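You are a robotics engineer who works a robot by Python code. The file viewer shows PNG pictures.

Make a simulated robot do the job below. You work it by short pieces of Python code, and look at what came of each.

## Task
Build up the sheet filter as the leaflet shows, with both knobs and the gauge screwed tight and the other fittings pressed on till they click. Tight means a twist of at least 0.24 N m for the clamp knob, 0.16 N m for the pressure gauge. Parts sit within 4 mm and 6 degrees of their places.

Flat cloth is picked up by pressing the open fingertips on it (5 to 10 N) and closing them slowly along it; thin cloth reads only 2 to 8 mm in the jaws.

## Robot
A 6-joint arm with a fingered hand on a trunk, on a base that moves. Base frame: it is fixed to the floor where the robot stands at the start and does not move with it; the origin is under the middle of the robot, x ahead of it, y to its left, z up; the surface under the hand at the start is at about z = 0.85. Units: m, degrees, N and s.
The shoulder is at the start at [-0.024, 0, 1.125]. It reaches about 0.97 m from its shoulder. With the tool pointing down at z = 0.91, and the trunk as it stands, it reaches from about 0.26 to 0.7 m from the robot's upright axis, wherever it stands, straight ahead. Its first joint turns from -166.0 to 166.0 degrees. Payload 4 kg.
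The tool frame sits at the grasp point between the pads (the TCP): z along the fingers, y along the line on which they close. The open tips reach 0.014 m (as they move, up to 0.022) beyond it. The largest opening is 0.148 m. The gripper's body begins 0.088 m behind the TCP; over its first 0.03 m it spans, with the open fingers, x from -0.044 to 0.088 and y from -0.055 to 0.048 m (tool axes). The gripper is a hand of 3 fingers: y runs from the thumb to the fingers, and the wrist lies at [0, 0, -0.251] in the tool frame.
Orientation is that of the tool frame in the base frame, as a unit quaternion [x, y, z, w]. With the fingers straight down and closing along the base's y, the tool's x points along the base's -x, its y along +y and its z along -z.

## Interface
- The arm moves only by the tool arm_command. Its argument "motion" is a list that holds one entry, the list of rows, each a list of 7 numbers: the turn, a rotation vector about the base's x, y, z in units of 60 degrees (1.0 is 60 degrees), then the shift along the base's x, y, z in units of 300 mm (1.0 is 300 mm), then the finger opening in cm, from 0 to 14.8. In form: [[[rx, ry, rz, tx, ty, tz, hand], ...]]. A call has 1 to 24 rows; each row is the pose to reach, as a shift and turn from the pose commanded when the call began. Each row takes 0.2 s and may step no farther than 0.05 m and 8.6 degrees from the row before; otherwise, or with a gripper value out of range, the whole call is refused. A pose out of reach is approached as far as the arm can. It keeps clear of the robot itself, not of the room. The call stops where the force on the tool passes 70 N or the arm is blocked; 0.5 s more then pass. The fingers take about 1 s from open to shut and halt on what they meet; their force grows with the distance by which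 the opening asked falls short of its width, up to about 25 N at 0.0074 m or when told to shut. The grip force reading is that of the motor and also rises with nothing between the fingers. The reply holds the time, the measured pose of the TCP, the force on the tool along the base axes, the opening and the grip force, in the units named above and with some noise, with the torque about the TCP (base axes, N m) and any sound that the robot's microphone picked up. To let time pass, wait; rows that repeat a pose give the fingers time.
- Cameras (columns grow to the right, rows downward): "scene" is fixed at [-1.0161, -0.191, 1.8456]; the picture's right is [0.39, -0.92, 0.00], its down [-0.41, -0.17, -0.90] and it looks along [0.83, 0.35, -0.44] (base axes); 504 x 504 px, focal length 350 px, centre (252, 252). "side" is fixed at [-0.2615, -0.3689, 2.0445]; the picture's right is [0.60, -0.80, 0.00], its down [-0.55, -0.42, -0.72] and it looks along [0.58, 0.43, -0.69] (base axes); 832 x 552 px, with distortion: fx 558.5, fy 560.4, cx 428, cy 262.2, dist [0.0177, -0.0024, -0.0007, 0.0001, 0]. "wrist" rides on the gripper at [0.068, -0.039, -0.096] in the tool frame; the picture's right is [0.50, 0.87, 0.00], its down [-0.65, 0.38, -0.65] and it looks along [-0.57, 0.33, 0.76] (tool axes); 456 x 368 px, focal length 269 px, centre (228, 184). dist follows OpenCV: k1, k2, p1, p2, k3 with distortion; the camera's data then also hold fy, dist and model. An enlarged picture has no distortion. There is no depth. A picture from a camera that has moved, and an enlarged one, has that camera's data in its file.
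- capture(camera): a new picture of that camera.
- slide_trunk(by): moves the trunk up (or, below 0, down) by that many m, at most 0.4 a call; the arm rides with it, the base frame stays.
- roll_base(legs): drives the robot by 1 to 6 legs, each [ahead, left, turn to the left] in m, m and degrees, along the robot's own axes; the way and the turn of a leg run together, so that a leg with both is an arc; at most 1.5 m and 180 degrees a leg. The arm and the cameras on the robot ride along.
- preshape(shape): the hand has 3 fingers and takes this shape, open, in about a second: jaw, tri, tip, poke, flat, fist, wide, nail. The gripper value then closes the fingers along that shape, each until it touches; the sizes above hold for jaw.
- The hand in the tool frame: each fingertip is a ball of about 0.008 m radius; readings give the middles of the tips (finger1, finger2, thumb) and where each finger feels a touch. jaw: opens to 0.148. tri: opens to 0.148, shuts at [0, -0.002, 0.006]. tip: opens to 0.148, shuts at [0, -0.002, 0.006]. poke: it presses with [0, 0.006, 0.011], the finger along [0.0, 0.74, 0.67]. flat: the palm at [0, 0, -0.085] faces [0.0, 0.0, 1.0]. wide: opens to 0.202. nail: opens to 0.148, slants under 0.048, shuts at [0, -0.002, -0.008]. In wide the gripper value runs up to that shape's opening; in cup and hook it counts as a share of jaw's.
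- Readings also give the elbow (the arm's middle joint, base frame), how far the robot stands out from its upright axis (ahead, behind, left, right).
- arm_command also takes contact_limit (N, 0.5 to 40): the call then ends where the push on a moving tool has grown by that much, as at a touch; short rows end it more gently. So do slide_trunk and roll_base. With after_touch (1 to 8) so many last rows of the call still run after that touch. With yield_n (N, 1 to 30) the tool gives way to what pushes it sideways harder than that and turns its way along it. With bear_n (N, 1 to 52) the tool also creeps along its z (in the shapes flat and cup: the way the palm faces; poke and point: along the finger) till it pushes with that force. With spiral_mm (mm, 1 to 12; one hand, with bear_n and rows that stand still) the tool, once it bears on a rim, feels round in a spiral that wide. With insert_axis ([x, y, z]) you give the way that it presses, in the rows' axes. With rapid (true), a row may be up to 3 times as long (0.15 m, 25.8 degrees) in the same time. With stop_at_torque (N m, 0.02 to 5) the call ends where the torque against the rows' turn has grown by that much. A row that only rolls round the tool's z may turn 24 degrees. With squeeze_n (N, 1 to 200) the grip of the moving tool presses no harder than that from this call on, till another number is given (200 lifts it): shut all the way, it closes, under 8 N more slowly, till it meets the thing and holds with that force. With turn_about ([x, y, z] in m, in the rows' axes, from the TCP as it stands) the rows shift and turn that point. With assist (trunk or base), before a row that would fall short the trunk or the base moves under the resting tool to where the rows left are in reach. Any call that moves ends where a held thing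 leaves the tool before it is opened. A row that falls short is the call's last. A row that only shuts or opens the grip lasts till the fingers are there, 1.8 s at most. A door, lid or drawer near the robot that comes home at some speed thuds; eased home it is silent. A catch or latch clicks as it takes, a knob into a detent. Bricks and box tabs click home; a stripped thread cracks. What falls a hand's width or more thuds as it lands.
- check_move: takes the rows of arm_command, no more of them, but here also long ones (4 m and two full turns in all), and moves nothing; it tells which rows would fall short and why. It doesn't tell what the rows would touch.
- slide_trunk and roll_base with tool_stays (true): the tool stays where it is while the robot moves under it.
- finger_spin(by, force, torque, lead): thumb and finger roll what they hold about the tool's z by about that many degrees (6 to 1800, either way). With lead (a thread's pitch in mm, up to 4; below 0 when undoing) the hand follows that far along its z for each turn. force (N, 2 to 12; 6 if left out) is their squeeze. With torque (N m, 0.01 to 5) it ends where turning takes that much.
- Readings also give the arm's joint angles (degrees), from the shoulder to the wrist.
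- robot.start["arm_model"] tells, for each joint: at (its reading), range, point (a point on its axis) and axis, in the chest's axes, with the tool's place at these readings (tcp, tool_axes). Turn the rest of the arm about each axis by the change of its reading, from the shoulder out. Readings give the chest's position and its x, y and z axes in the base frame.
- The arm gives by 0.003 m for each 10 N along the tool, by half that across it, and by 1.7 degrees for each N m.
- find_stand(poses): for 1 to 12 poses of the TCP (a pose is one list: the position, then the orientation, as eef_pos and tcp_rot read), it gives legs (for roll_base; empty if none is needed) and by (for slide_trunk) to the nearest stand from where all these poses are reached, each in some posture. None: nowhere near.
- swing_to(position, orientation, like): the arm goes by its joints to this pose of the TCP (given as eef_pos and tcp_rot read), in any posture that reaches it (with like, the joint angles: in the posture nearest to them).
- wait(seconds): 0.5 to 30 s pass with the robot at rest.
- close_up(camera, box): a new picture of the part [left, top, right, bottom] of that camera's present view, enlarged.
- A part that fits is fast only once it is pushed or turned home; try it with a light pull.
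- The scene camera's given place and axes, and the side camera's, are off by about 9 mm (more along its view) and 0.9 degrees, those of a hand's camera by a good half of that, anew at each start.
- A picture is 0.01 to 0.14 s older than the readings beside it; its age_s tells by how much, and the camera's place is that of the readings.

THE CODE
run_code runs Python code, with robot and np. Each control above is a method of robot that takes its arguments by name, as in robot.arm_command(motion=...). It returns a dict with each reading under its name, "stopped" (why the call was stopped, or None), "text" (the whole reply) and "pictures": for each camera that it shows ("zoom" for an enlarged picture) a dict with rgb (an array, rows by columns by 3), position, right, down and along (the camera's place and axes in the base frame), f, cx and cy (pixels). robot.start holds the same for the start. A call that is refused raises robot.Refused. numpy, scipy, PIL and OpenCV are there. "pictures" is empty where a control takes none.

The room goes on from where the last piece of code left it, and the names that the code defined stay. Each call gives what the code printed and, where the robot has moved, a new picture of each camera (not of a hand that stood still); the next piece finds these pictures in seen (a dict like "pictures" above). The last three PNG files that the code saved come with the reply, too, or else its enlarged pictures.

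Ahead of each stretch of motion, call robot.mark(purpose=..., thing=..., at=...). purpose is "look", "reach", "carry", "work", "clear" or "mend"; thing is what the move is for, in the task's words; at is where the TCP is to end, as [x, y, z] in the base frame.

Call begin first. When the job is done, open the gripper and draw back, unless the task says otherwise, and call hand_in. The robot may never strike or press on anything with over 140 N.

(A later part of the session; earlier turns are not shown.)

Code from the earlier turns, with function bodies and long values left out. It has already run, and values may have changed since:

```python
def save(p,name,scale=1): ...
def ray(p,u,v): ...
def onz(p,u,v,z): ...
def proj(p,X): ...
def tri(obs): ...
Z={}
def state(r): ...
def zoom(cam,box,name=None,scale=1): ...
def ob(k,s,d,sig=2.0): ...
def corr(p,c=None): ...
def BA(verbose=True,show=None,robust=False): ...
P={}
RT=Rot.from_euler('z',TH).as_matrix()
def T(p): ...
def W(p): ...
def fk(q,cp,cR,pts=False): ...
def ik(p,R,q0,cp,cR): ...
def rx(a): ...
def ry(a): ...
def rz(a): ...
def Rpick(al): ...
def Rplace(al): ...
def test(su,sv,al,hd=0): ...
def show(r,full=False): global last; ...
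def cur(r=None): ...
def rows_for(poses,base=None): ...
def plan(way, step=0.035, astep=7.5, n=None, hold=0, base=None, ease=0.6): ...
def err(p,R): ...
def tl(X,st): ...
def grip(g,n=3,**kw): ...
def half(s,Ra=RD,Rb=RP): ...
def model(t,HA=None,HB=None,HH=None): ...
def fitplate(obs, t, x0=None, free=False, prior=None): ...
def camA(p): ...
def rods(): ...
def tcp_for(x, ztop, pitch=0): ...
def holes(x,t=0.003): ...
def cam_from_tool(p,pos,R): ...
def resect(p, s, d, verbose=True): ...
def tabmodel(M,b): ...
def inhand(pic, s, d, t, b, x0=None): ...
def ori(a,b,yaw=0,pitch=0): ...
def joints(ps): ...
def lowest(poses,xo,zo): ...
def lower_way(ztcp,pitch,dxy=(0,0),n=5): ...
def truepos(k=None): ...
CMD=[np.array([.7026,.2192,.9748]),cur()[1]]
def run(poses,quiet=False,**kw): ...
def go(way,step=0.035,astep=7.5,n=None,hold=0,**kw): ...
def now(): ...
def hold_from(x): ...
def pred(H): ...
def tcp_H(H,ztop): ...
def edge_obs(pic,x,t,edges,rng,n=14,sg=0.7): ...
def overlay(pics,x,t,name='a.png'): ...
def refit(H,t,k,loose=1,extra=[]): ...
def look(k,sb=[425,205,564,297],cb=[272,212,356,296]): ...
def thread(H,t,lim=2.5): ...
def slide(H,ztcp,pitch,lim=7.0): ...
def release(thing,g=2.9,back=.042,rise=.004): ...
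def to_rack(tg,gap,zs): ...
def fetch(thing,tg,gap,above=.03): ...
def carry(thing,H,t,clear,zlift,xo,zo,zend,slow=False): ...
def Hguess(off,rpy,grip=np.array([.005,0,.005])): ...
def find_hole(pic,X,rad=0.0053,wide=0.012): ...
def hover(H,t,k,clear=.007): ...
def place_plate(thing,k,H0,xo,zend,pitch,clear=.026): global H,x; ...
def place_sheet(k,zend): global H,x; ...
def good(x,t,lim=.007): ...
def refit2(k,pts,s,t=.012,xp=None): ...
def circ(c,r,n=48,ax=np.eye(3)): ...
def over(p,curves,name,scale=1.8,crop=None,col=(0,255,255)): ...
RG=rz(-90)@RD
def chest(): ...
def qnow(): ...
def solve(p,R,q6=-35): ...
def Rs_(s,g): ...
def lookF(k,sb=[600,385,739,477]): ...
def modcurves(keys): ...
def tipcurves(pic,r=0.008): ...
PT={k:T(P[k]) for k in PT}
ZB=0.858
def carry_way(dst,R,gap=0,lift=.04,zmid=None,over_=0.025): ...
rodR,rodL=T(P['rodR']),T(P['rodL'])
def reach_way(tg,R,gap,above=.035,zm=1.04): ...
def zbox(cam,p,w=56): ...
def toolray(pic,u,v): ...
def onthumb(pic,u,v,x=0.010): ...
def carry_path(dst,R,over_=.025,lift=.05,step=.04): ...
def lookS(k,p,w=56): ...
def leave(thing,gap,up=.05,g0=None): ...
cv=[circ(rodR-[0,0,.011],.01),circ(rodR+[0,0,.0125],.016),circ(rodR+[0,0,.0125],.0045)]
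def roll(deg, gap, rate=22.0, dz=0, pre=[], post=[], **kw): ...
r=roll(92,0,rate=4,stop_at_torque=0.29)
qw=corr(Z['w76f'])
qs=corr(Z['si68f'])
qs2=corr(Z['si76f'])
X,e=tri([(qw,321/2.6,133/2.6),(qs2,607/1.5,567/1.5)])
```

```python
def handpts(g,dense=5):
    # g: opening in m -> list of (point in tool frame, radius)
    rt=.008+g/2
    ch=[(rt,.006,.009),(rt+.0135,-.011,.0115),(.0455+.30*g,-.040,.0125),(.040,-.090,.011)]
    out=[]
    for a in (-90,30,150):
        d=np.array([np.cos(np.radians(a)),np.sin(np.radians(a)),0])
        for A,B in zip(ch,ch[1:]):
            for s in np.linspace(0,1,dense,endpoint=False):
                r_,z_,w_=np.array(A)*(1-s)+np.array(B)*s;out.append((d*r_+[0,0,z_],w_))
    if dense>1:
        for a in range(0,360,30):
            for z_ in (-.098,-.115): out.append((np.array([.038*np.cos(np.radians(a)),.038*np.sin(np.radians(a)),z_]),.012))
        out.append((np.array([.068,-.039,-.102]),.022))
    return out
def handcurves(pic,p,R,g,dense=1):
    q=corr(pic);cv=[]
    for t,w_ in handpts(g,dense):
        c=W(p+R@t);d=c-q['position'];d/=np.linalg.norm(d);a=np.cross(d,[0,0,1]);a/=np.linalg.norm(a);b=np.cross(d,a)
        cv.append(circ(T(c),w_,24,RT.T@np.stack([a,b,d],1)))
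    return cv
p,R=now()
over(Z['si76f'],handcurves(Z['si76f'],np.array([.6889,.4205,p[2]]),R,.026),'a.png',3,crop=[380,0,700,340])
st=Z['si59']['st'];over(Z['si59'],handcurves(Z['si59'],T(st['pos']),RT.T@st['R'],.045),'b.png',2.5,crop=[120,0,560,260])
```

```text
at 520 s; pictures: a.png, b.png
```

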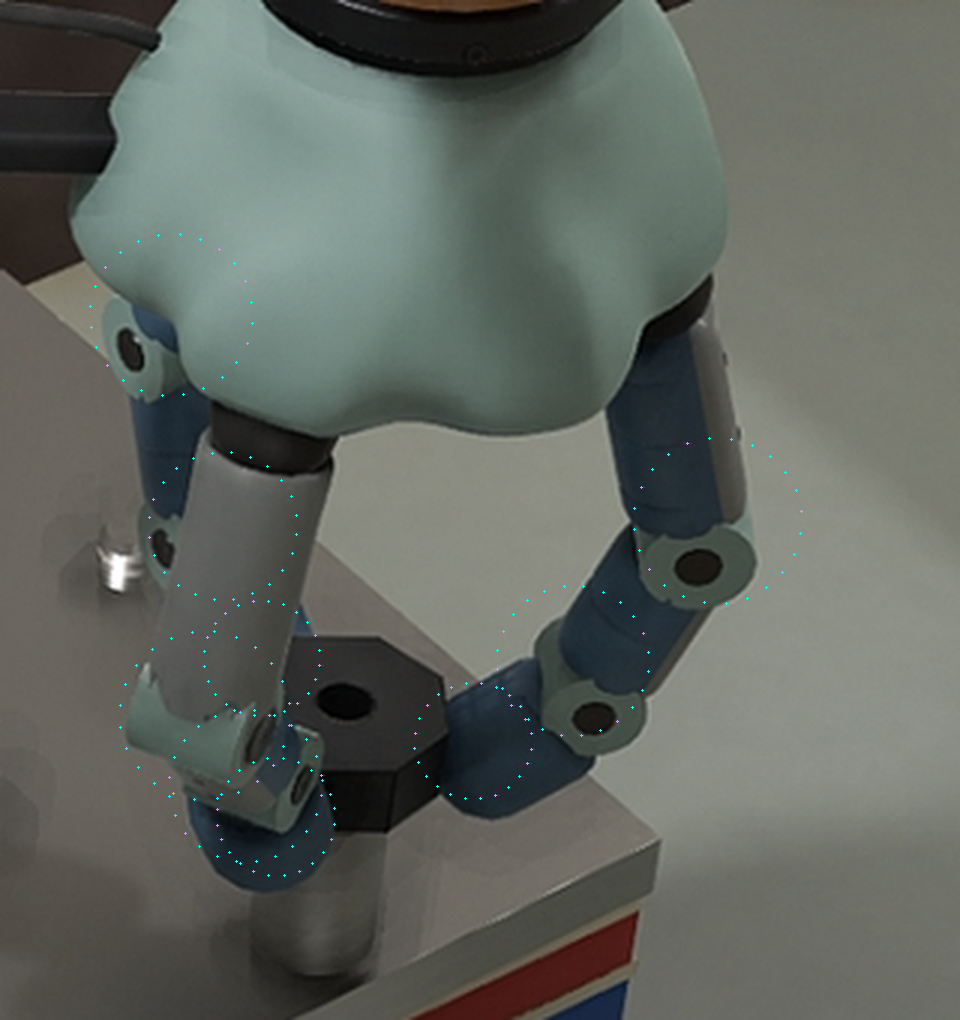

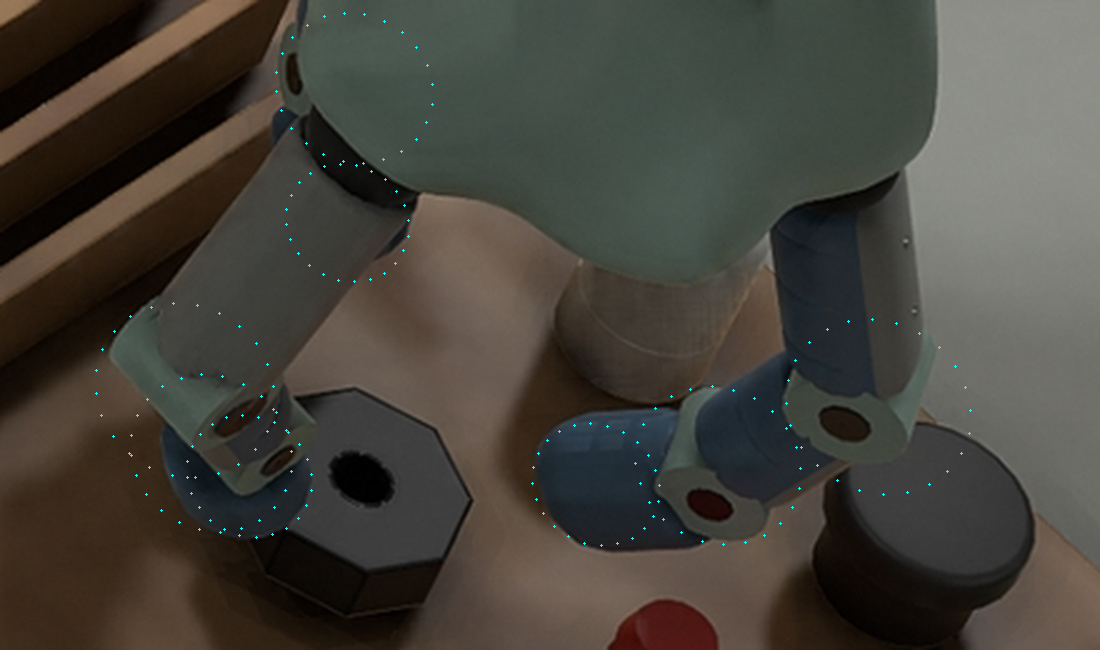

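```python
def handpts(g,dense=5):
    rt=.008+g/2
    ch=[(rt,.006,.009),(rt+.0135,-.009,.011),(.043+.30*g,-.039,.0115),(.040,-.090,.011)]
    out=[]
    for a in (-90,30,150):
        d=np.array([np.cos(np.radians(a)),np.sin(np.radians(a)),0])
        for A,B in zip(ch,ch[1:]):
            for s in np.linspace(0,1,dense,endpoint=False):
                r_,z_,w_=np.array(A)*(1-s)+np.array(B)*s;out.append((d*r_+[0,0,z_],w_))
    if dense>1:
        for a in range(0,360,20):
            for z_ in (-.098,-.115,-.135): out.append((np.array([.038*np.cos(np.radians(a)),.038*np.sin(np.radians(a)),z_]),.012))
        out.append((np.array([.068,-.039,-.104]),.022));out.append((np.array([.05,-.029,-.125]),.012))
    return out
def sd_cyl(X,c,r,z0,z1):
    a=np.linalg.norm(X[:,:2]-np.array(c[:2]),axis=1)-r;b=np.abs(X[:,2]-(z0+z1)/2)-(z1-z0)/2
    return np.hypot(np.maximum(a,0),np.maximum(b,0))+np.minimum(np.maximum(a,b),0)
def sd_box(X,c,h,yaw=0):
    q=np.abs((X-np.array(c))@rz(yaw))-np.array(h);return np.linalg.norm(np.maximum(q,0),axis=1)+np.minimum(q.max(1),0)
SHAPE={'red':[(.012,0,.018),(.007,.018,.047)],'blue':[(.012,0,.018),(.007,.018,.047)],'green':[(.012,0,.017),(.0045,.017,.03)],'black':[(.011,0,.017),(.015,.017,.024)],'white':[(.012,0,.041)],'gauge':[(.011,0,.022),(.02,.022,.038)]}
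DEST={'green':np.array([.6553,.4703,.948]),'gauge':np.array([.7154,.505,.948])}
for k in ['red','blue','black','white']: DEST[k]=np.r_[T(P['s'+k])[:2],.874]
def part(k,b): return [(k,lambda X,r=r_,a=a_,c=c_,b=b:sd_cyl(X,b,r,b[2]+a,b[2]+c)) for r_,a_,c_ in SHAPE[k]]
PC=np.array([.6875,.491])
def world(onboard,placed):
    O=[('stack',lambda X:sd_box(X,[*PC,.91],[.060,.0855,.038],1.7)),
       ('btab',lambda X:sd_box(X,[.609,.437,.8975],[.017,.016,.025],1.7)),('rtab',lambda X:sd_box(X,[.606,.541,.912],[.017,.016,.025],1.7)),('htab',lambda X:sd_box(X,[.612,.489,.943],[.017,.016,.005],1.7)),
       ('rack',lambda X:sd_box(X,[.698,.11,.872],[.061,.16,.014]))]
    for c in (rodR,rodL): O+=[('knob',lambda X,c=c:sd_cyl(X,c,.016,.9845,.997)),('slv',lambda X,c=c:sd_cyl(X,c,.01,.948,.985))]
    for k in onboard: O+=part(k,np.r_[PT[k][:2],ZB])
    for k in placed: O+=part(k,DEST[k])
    return O
def clear(p,R,g,O):
    H=handpts(g);X=np.array([p+R@t for t,_ in H]);w=np.array([w_ for _,w_ in H])
    d=[((f(X)-w).min(),n) for n,f in O];return min(d)
def scan(p,g,O,tilt=np.eye(3),yaws=range(-180,180,15)):
    print(' '.join('%d:%.0f%s'%(y,c[0]*1000,c[1][:2]) for y in yaws for c in [clear(np.array(p),tilt@rz(y)@RG,g,O)]))
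allp=['green','gauge','blue','red','black','white']
print('pick green');scan(np.r_[PT['green'][:2],ZB+.017],.035,world(allp[1:],[]))
print('place green');scan(DEST['green']+[0,0,.017],.032,world([],[]))
print('pick gauge');scan(np.r_[PT['gauge'][:2],ZB+.037],.052,world(allp[2:],[]))
print('place gauge open');scan(DEST['gauge']+[0,0,.038],.048,world([],['green']),yaws=range(-60,125,5))
print('place gauge shut');scan(DEST['gauge']+[0,0,.038],.038,world([],['green']),yaws=range(-60,125,5))
```

```text
pick green
-180:0bl -165:10bl -150:17re -135:6bl -120:1bl -105:-7bl -90:-10bl -75:-8bl -60:0bl -45:10bl -30:17re -15:6bl 0:1bl 15:-7bl 30:-10bl 45:-8bl 60:0bl 75:10bl 90:17re 105:6bl 120:1bl 135:-7bl 150:-10bl 165:-8bl
place green
-180:2st -165:2st -150:2st -135:-6kn -120:-13kn -105:-10kn -90:-0kn -75:2st -60:2st -45:2st -30:2st -15:-6kn 0:-13kn 15:-10kn 30:-0kn 45:2st 60:2st 75:2st 90:2st 105:-6kn 120:-13kn 135:-10kn 150:-0kn 165:2st
pick gauge
-180:7bl -165:18bl -150:26bl -135:19bl -120:8bl -105:-4bl -90:-12bl -75:-5bl -60:7bl -45:18bl -30:26bl -15:19bl 0:8bl 15:-4bl 30:-12bl 45:-5bl 60:7bl 75:18bl 90:26bl 105:19bl 120:8bl 135:-4bl 150:-12bl 165:-5bl
place gauge open
-60:-7kn -55:-6kn -50:-4kn -45:-1kn -40:3kn -35:6kn -30:10kn -25:14kn -20:18kn -15:22kn -10:23st -5:23st 0:23st 5:23st 10:20kn 15:16kn 20:12kn 25:8kn 30:4kn 35:1kn 40:-2kn 45:-5kn 50:-6kn 55:-7kn 60:-7kn 65:-6kn 70:-4kn 75:-1kn 80:3kn 85:6kn 90:10kn 95:14kn 100:18kn 105:22kn 110:23st 115:23st 120:23st
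place gauge shut
-60:-3kn -55:-2kn -50:-1kn -45:2kn -40:5kn -35:8kn -30:11kn -25:15kn -20:19kn -15:22kn -10:23st -5:23st 0:23st 5:23st 10:20kn 15:17kn 20:13kn 25:10kn 30:6kn 35:3kn 40:0kn 45:-2kn 50:-3kn 55:-4kn 60:-3kn 65:-2kn 70:-1kn 75:2kn 80:5kn 85:8kn 90:11kn 95:15kn 100:19kn 105:22kn 110:23st 115:23st 120:23st
at 520 s; pictures: none, as the robot has not moved
```

```python
RV=rz(-30)@RG
tg=np.r_[PT['green'][:2],ZB+.017]
p0=CMD[0].copy();R0=CMD[1]
way=[([p0[0]+.004,p0[1]-.045,1.04],half(.06,R0,RV),3.6),([.71,.11,1.02],half(.55,R0,RV),3.6),([tg[0]-.004,tg[1]+.03,tg[2]+.072],half(.98,R0,RV),3.6),(tg+[0,0,.036],RV,3.6)]
ps=plan(way,step=.044,base=(p0+[0,0,.04],R0));print(len(ps));joints(ps)
r=leave('second clamp knob',4.3,.04)
robot.mark(purpose='reach',thing='green vent',at=W(tg).tolist())
ps=plan(way,step=.044,base=tuple(CMD))
r=run(ps,quiet=True)
lookF('77',[640,385,779,477]);Z['si77f']=zoom('side',[425,205,564,297])
over(Z['w77'],modcurves(['green','black','blue','gauge'])+tipcurves(Z['w77']),'a.png',2.6);save(Z['si77'],'b.png',1.3);save(Z['si77f'],'c.png',1.3)
```

```text
18
max joint step [5. 5. 7. 1. 2. 1.] min|J5| 56.0 end [34. 58. 47.  5. 68. -4.] 0.0
t 522.9 T [0.6883 0.4207 1.0327] F [-1.1 -0.7  0. ] M [ 0.01 -0.01 -0.01] gap 0.0431 gf 0.0 stop None
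    reading-cmd mm [ 0.7 -0.8 -2.7] camera-cmd [ 0.2 -1.6 -1.8] [ 0.04  0.1  -0.81]
t 527.0 T [ 0.7717 -0.2015  0.9109] F [-0.4  0.5 -0.2] M [-0.02 -0.03 -0.01] gap 0.0361 gf 0.1 stop None
    reading-cmd mm [ 1.1  0.  -0.1] camera-cmd [ 2.4 -0.7 -1.1] [ 0.25  0.06 -1.08]
at 527 s; pictures: scene, wrist, side, a.png, b.png, c.png
```

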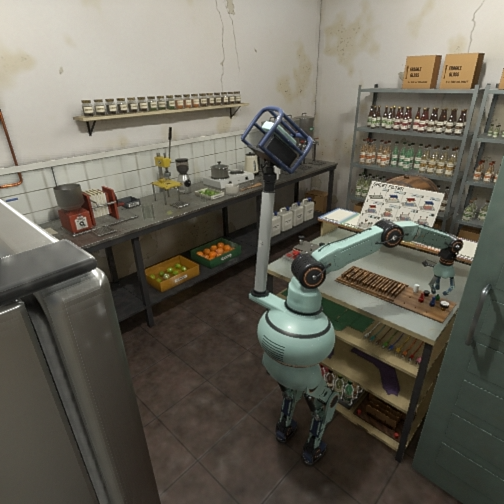

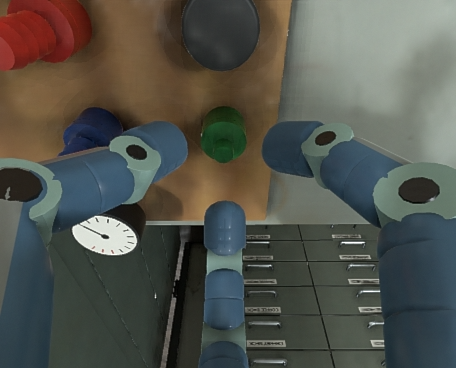

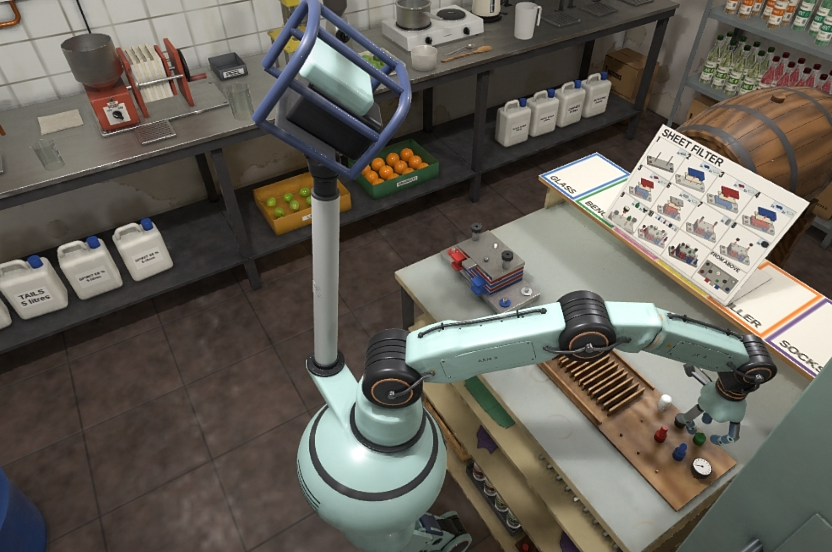

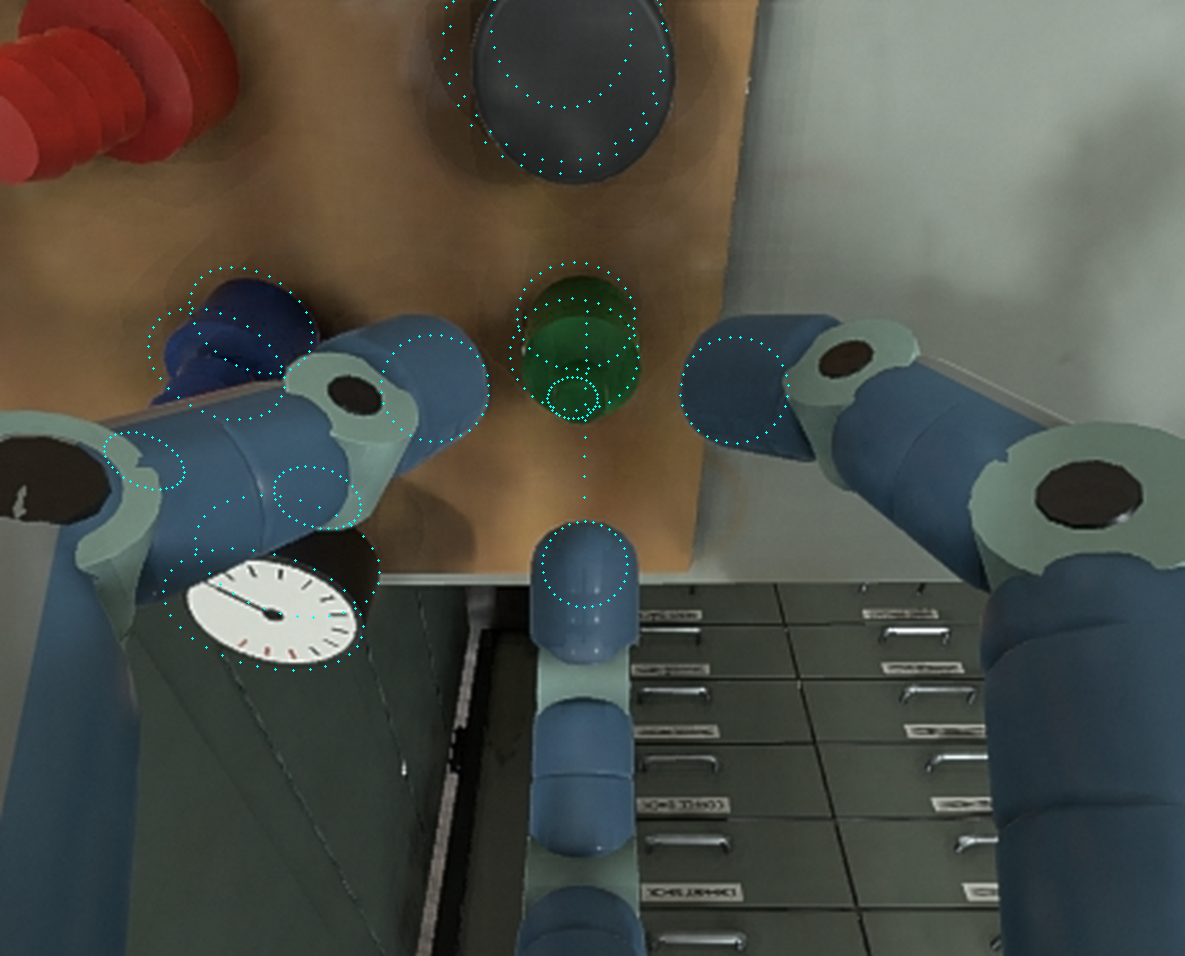

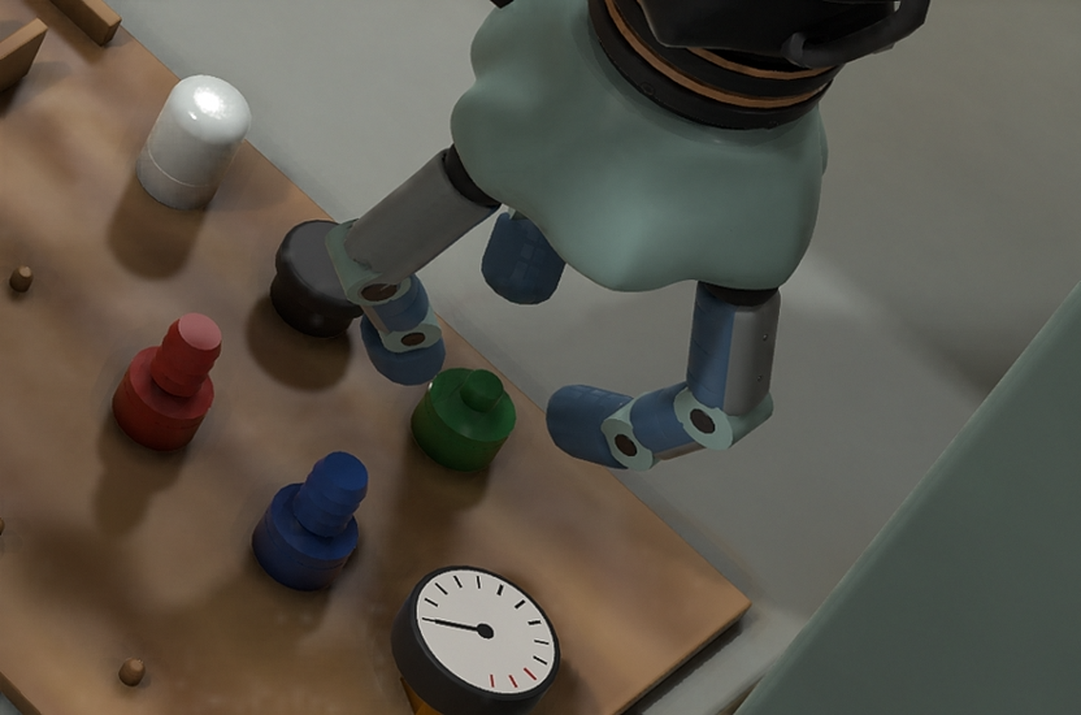

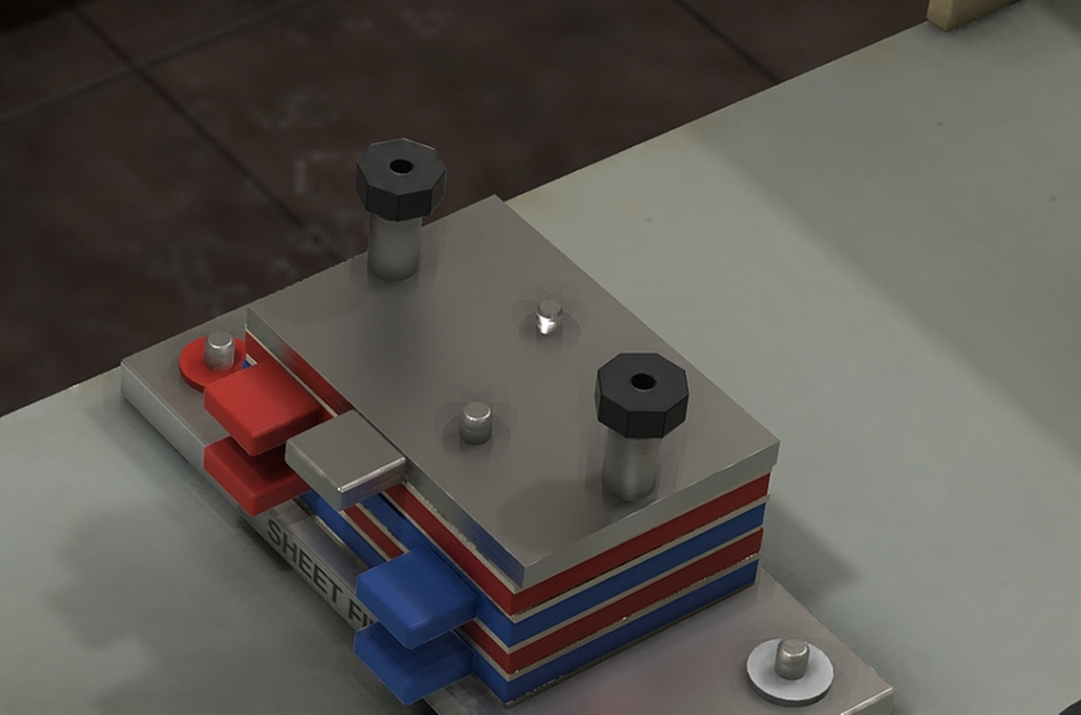

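```python
tg=tg+[-.0008,-.0006,0]
r=go([(tg,RV,3.6)],step=.007,contact_limit=3.0,quiet=True)
c=CMD[0]+([0,0,.001] if r['stopped'] else 0)
r=run([(c,RV,g) for g in (3.1,2.6,2.0,0,0,0)],squeeze_n=12)
lookF('78',[640,385,779,477]);Z['w78z']=zoom('wrist',[165,85,289,225])
over(Z['w78z'],modcurves(['green'])+tipcurves(Z['w78z']),'a.png',2.2);save(Z['si78'],'b.png',1.3)
```

```text
t 529.0 T [ 0.7702 -0.2022  0.8733] F [-0.3 -0.9  0.2] M [0.   0.   0.01] gap 0.0361 gf 0.1 stop None
    reading-cmd mm [ 0.4 -0.  -1.7] camera-cmd [ 0.3 -1.3 -2.5] [ 0.09  0.07 -1.08]
t 530.7 T [ 0.7702 -0.2022  0.8736] F [ 1.  -0.8  0. ] M [-0.    0.01  0.  ] gap 0.0273 gf 11.9 stop None
    mean force: [-0.16, -0.1, 0.19] | fingertips: [[0.014, 0.0093, 0.0041], [-0.014, 0.0083, 0.0024], [-0.0002, -0.0178, 0.0038]] | touch: [[0.01, 0.0056, 0.0025], [-0.0091, 0.0064, 0.0029], [0.0013, -0.0135, 0.0031]] | joints allow a turn about the tool's z of: [170.0, -160.0]
    reading-cmd mm [ 0.4 -0.  -1.4] camera-cmd [ 0.2 -1.2 -2.3] [ 0.09  0.07 -1.08]
at 531 s; pictures: scene, wrist, side, a.png, b.png
```

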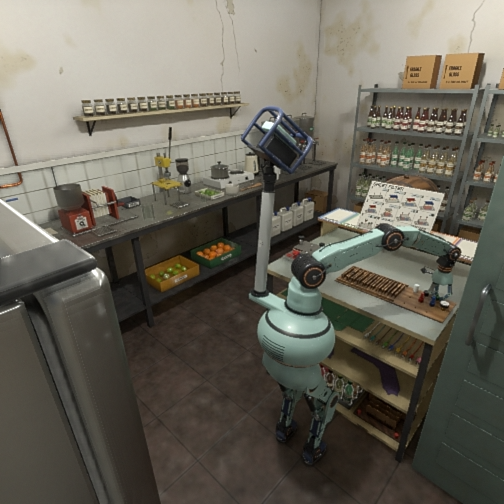

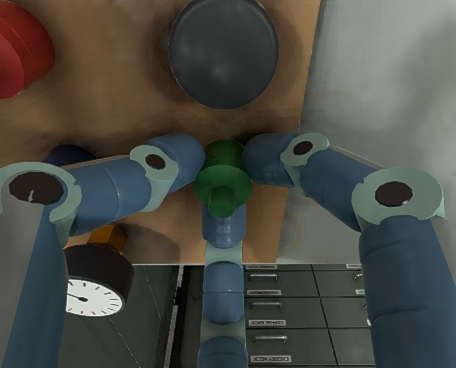

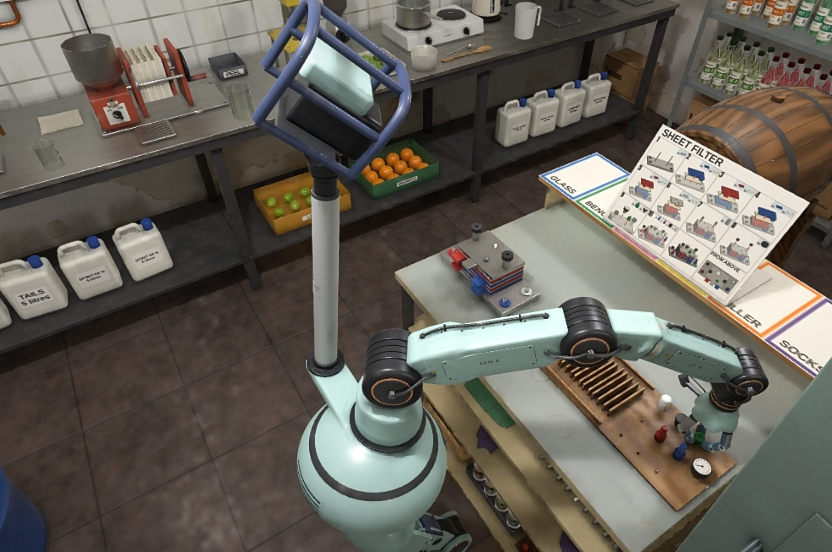

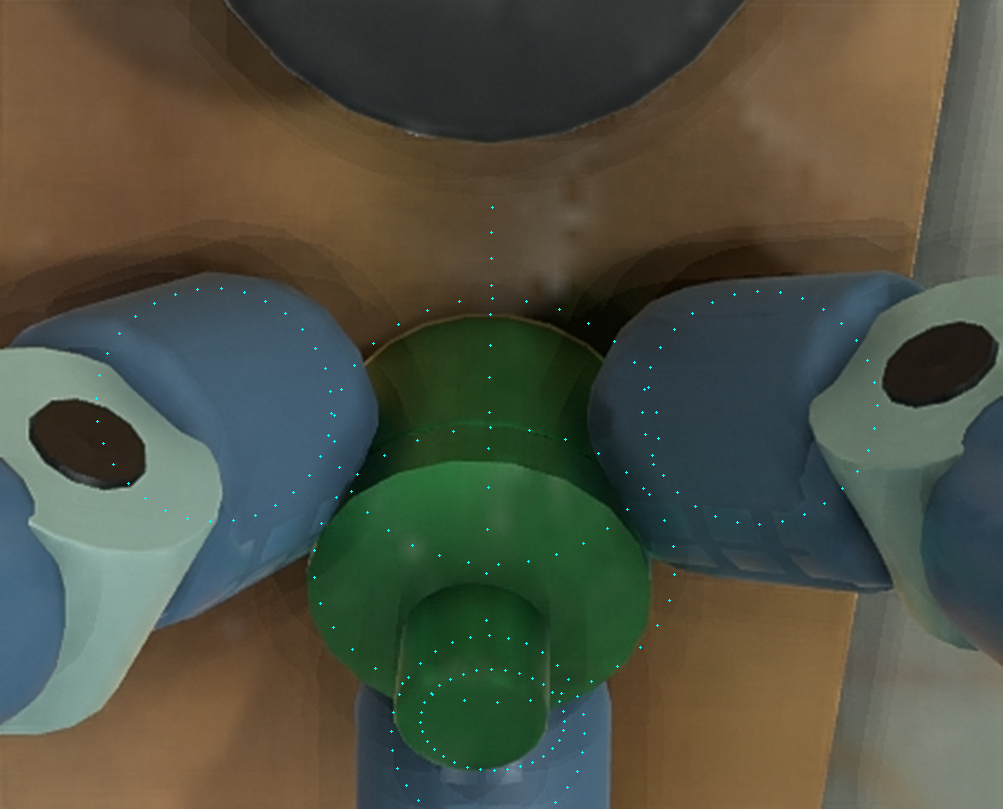

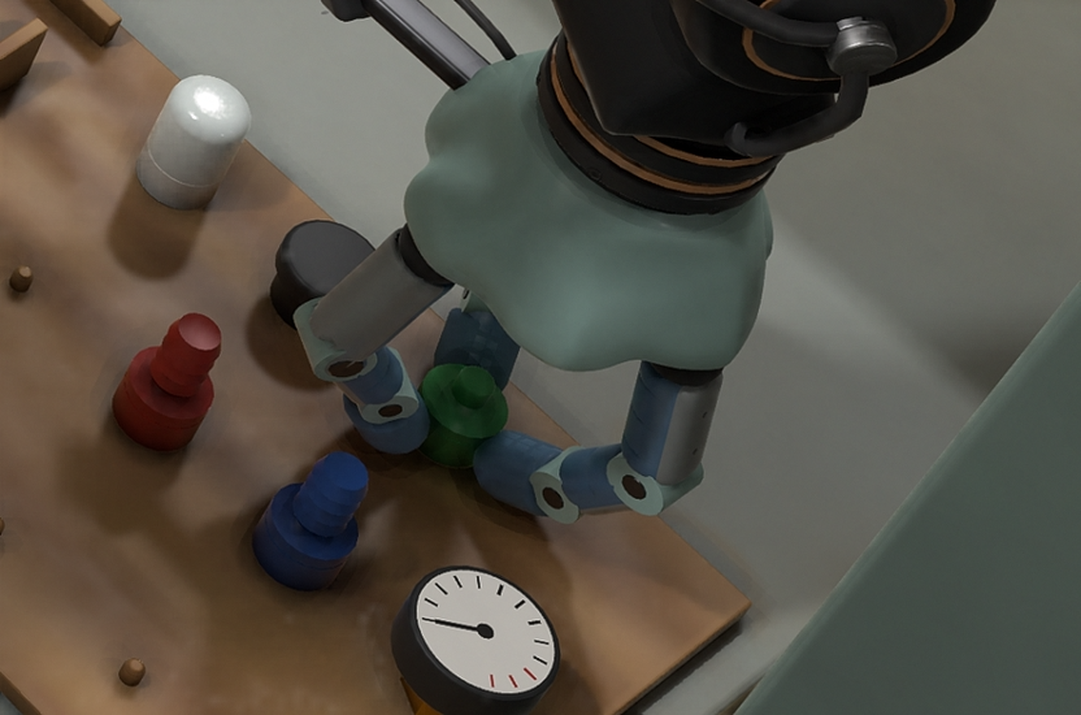

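```python
RVP=rz(-38)@RG
dst=DEST['green']+[-.0003,.0012,.035]
def carry2(dst,R,zt=1.035,lift=.05,step=.04,back=.03):
    p,R0=CMD;dst=np.array(dst);mid=.5*(p+dst)
    first=[(p+[0,0,.004],R0,0),(p+[0,0,.014],R0,0)]
    way=[(p+[0,0.003,lift],R0,0),([mid[0]-.01,mid[1]-.03,zt-.005],half(.5,R0,R),0),([dst[0],dst[1]-back,zt],half(.99,R0,R),0),([dst[0],dst[1]-.001,dst[2]+.4*(zt-dst[2])],R,0),(dst,R,0)]
    return first+plan(way,step=step,base=first[-1][:2])
def pathclear(ps,g,O,start=0):
    out=[];pr=[tuple(CMD)+(0,)]+list(ps)
    for i,(a,b) in enumerate(zip(pr,pr[1:])):
        out.append(min(clear(a[0]*(1-s)+b[0]*s,half(s,a[1],b[1]),g if g else b[2]/100,O) for s in (.25,.5,.75,1)))
    print(' '.join('%.0f%s'%(c*1000,n[:2]) for c,n in out[start:]))
ps=carry2(dst,RVP,1.04);print(len(ps));joints(ps);pathclear(ps,.022,world(allp[1:],[]))
```

```text
25
max joint step [5. 5. 7. 1. 4. 6.] min|J5| 54.0 end [-34.  30.  89.  -5.  54.  75.] 0.0
18bl 20bl 23bl 29bl 45bl 54re 63re 75wh 89wh 107wh 122ra 128ra 132ra 134ra 135ra 136ra 133kn 99kn 67kn 40kn 28kn 28kn 28kn 18kn 15kn
at 531 s; pictures: none, as the robot has not moved
```

```python
robot.mark(purpose='carry',thing='green vent',at=W(DEST['green']+[0,0,.016]).tolist())
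ps=carry2(dst,RVP,1.04,step=.043);print(len(ps))
r=run(ps)
sv=DEST['green']+[0,0,.013]
lookS('79',sv+[0,0,.01])
cv=[circ(sv,.005),circ(sv-[0,0,.013],.005),circ(sv+[0,0,.007],.0115),circ(sv+[0,0,.023],.0115),circ(sv+[0,0,.0365],.0045)]
over(Z['w79'],cv,'a.png',2.6);over(Z['si79'],cv,'b.png',1.5)
Z['sc79']=zoom('scene',zbox('scene',sv,30));over(Z['sc79'],cv,'c.png',1.5)
```

```text
23
t 535.8 T [0.6565 0.47   0.9815] F [-0.   0.1  0.2] M [-0.02 -0.02  0.  ] gap 0.0263 gf 12.1 stop None
    fingertips: [[0.0146, 0.0078, 0.0038], [-0.014, 0.0083, 0.0024], [-0.0001, -0.0168, 0.0046]] | touch: [[0.01, 0.006, 0.003], [-0.0089, 0.0068, 0.0028], [0.001, -0.0118, 0.0026]] | joints allow a turn about the tool's z of: [90.0, -240.0]
    reading-cmd mm [ 1.5 -1.5 -1.5] camera-cmd [ 1.1 -1.9 -0.8] [-0.05 -0.32 -0.98]
at 536 s; pictures: scene, wrist, side, a.png, b.png, c.png
```

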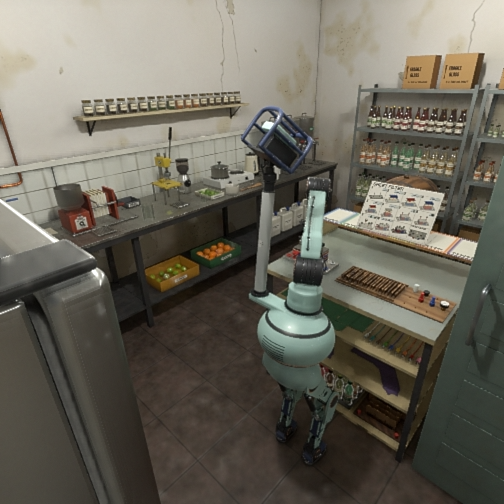

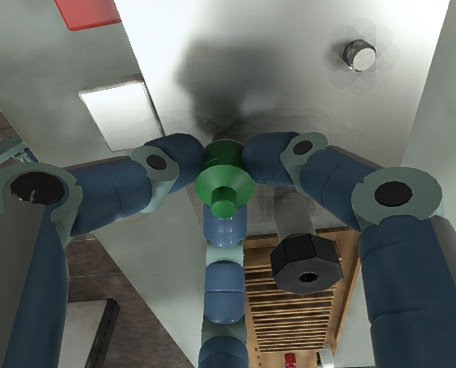

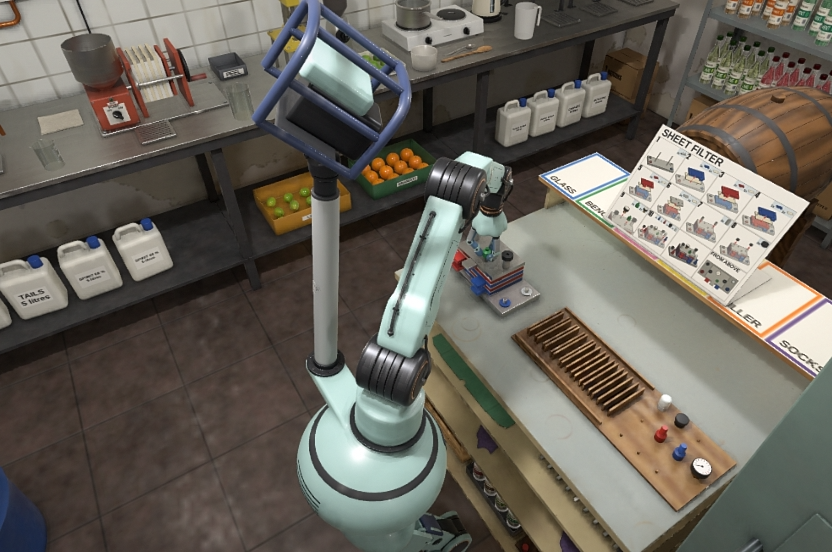

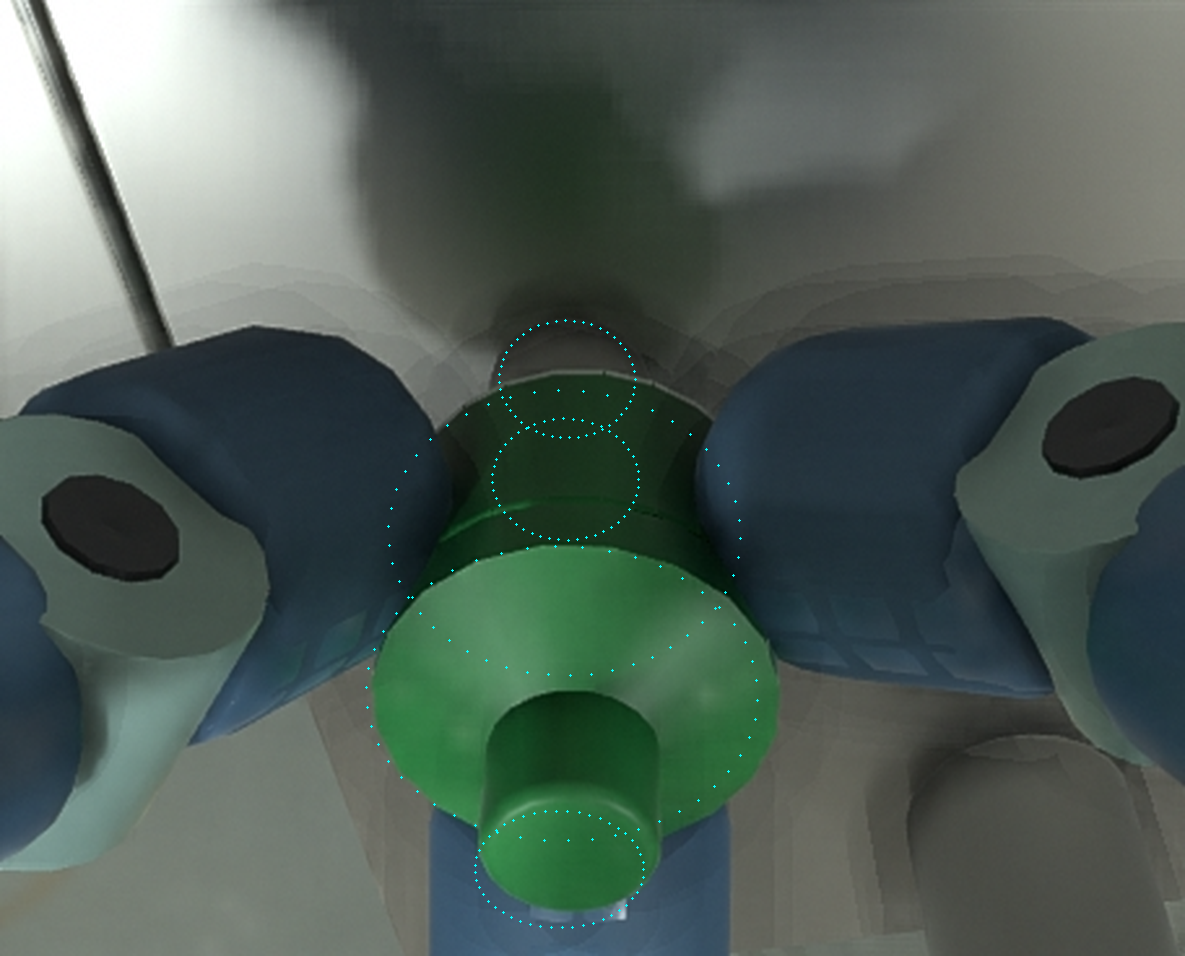

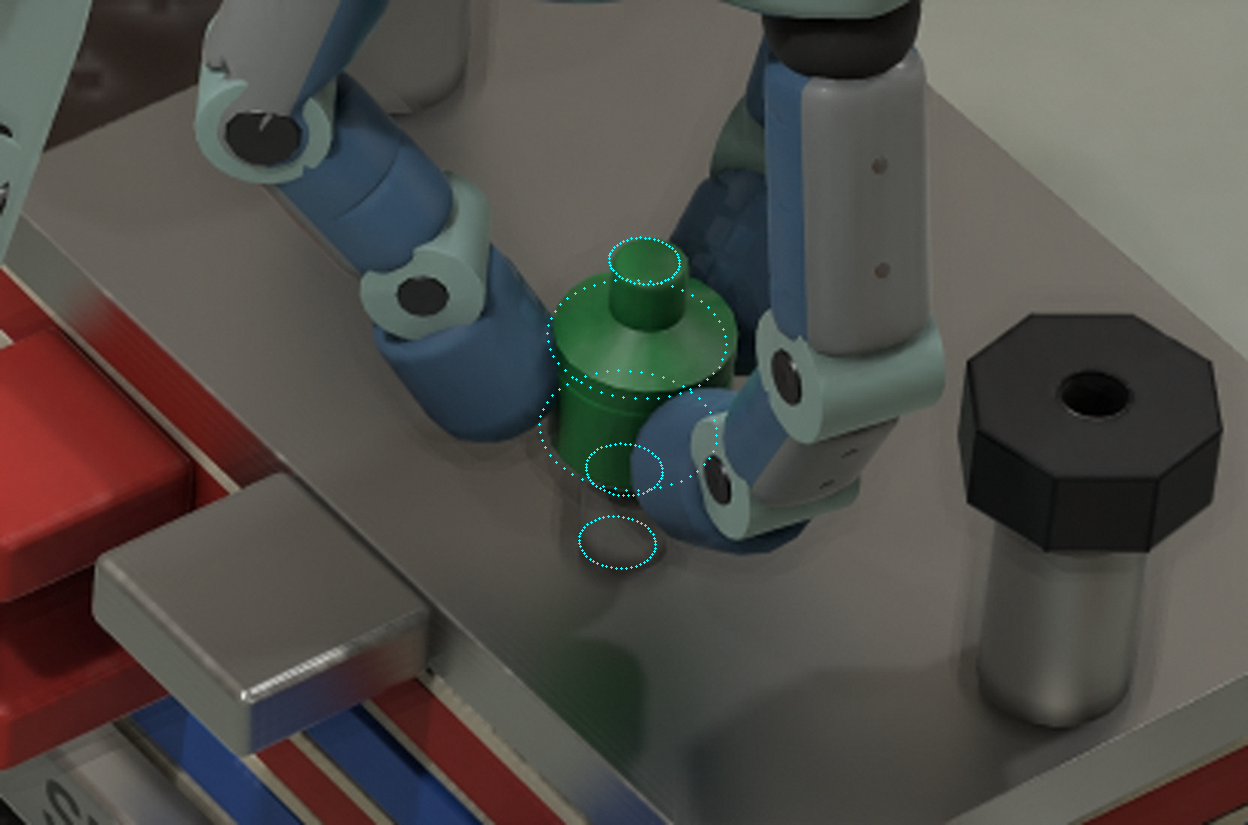

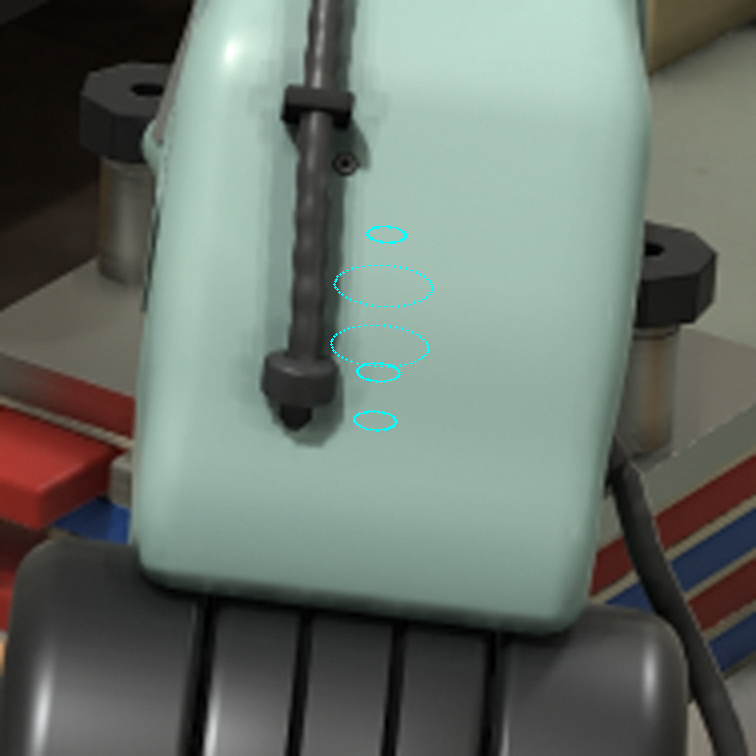

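```python
c0=CMD[0].copy();d=np.array([-.0006,.0001,0])
r=go([(c0+d+[0,0,-.003],RVP,0),(c0+d+[0,0,-.022],RVP,0)],step=.002,contact_limit=4.0)
lookS('80',sv+[0,0,.01])
cv=[circ(sv-[0,0,.013],.0115),circ(sv+[0,0,.003],.0115),circ(sv+[0,0,.0165],.0045)]
over(Z['w80'],cv,'a.png',2.2);over(Z['si80'],cv,'b.png',1.5);print(CMD[0])
```

```text
t 537.7 T [0.6558 0.4717 0.975 ] F [0.5 0.6 1.2] M [-0.03  0.02  0.01] gap 0.0254 gf 12.1 stop stopped in row 7: the force on the tool changed by as much as was asked; the commanded pose now lies on the row's line, as far along as the tool got
    fingertips: [[0.0152, 0.0093, 0.0043], [-0.0134, 0.0083, 0.0028], [-0.0001, -0.0168, 0.0046]] | touch: [[0.0097, 0.0061, 0.0046], [-0.0085, 0.0066, 0.0032], [0.0011, -0.0115, 0.0042]] | joints allow a turn about the tool's z of: [90.0, -240.0]
    reading-cmd mm [1.4 0.1 0. ] camera-cmd [ 1.6  0.1 -0.3] [-0.05 -0.32 -0.98]
[0.6544 0.4716 0.975 ]
at 538 s; pictures: scene, wrist, side, a.png, b.png
```

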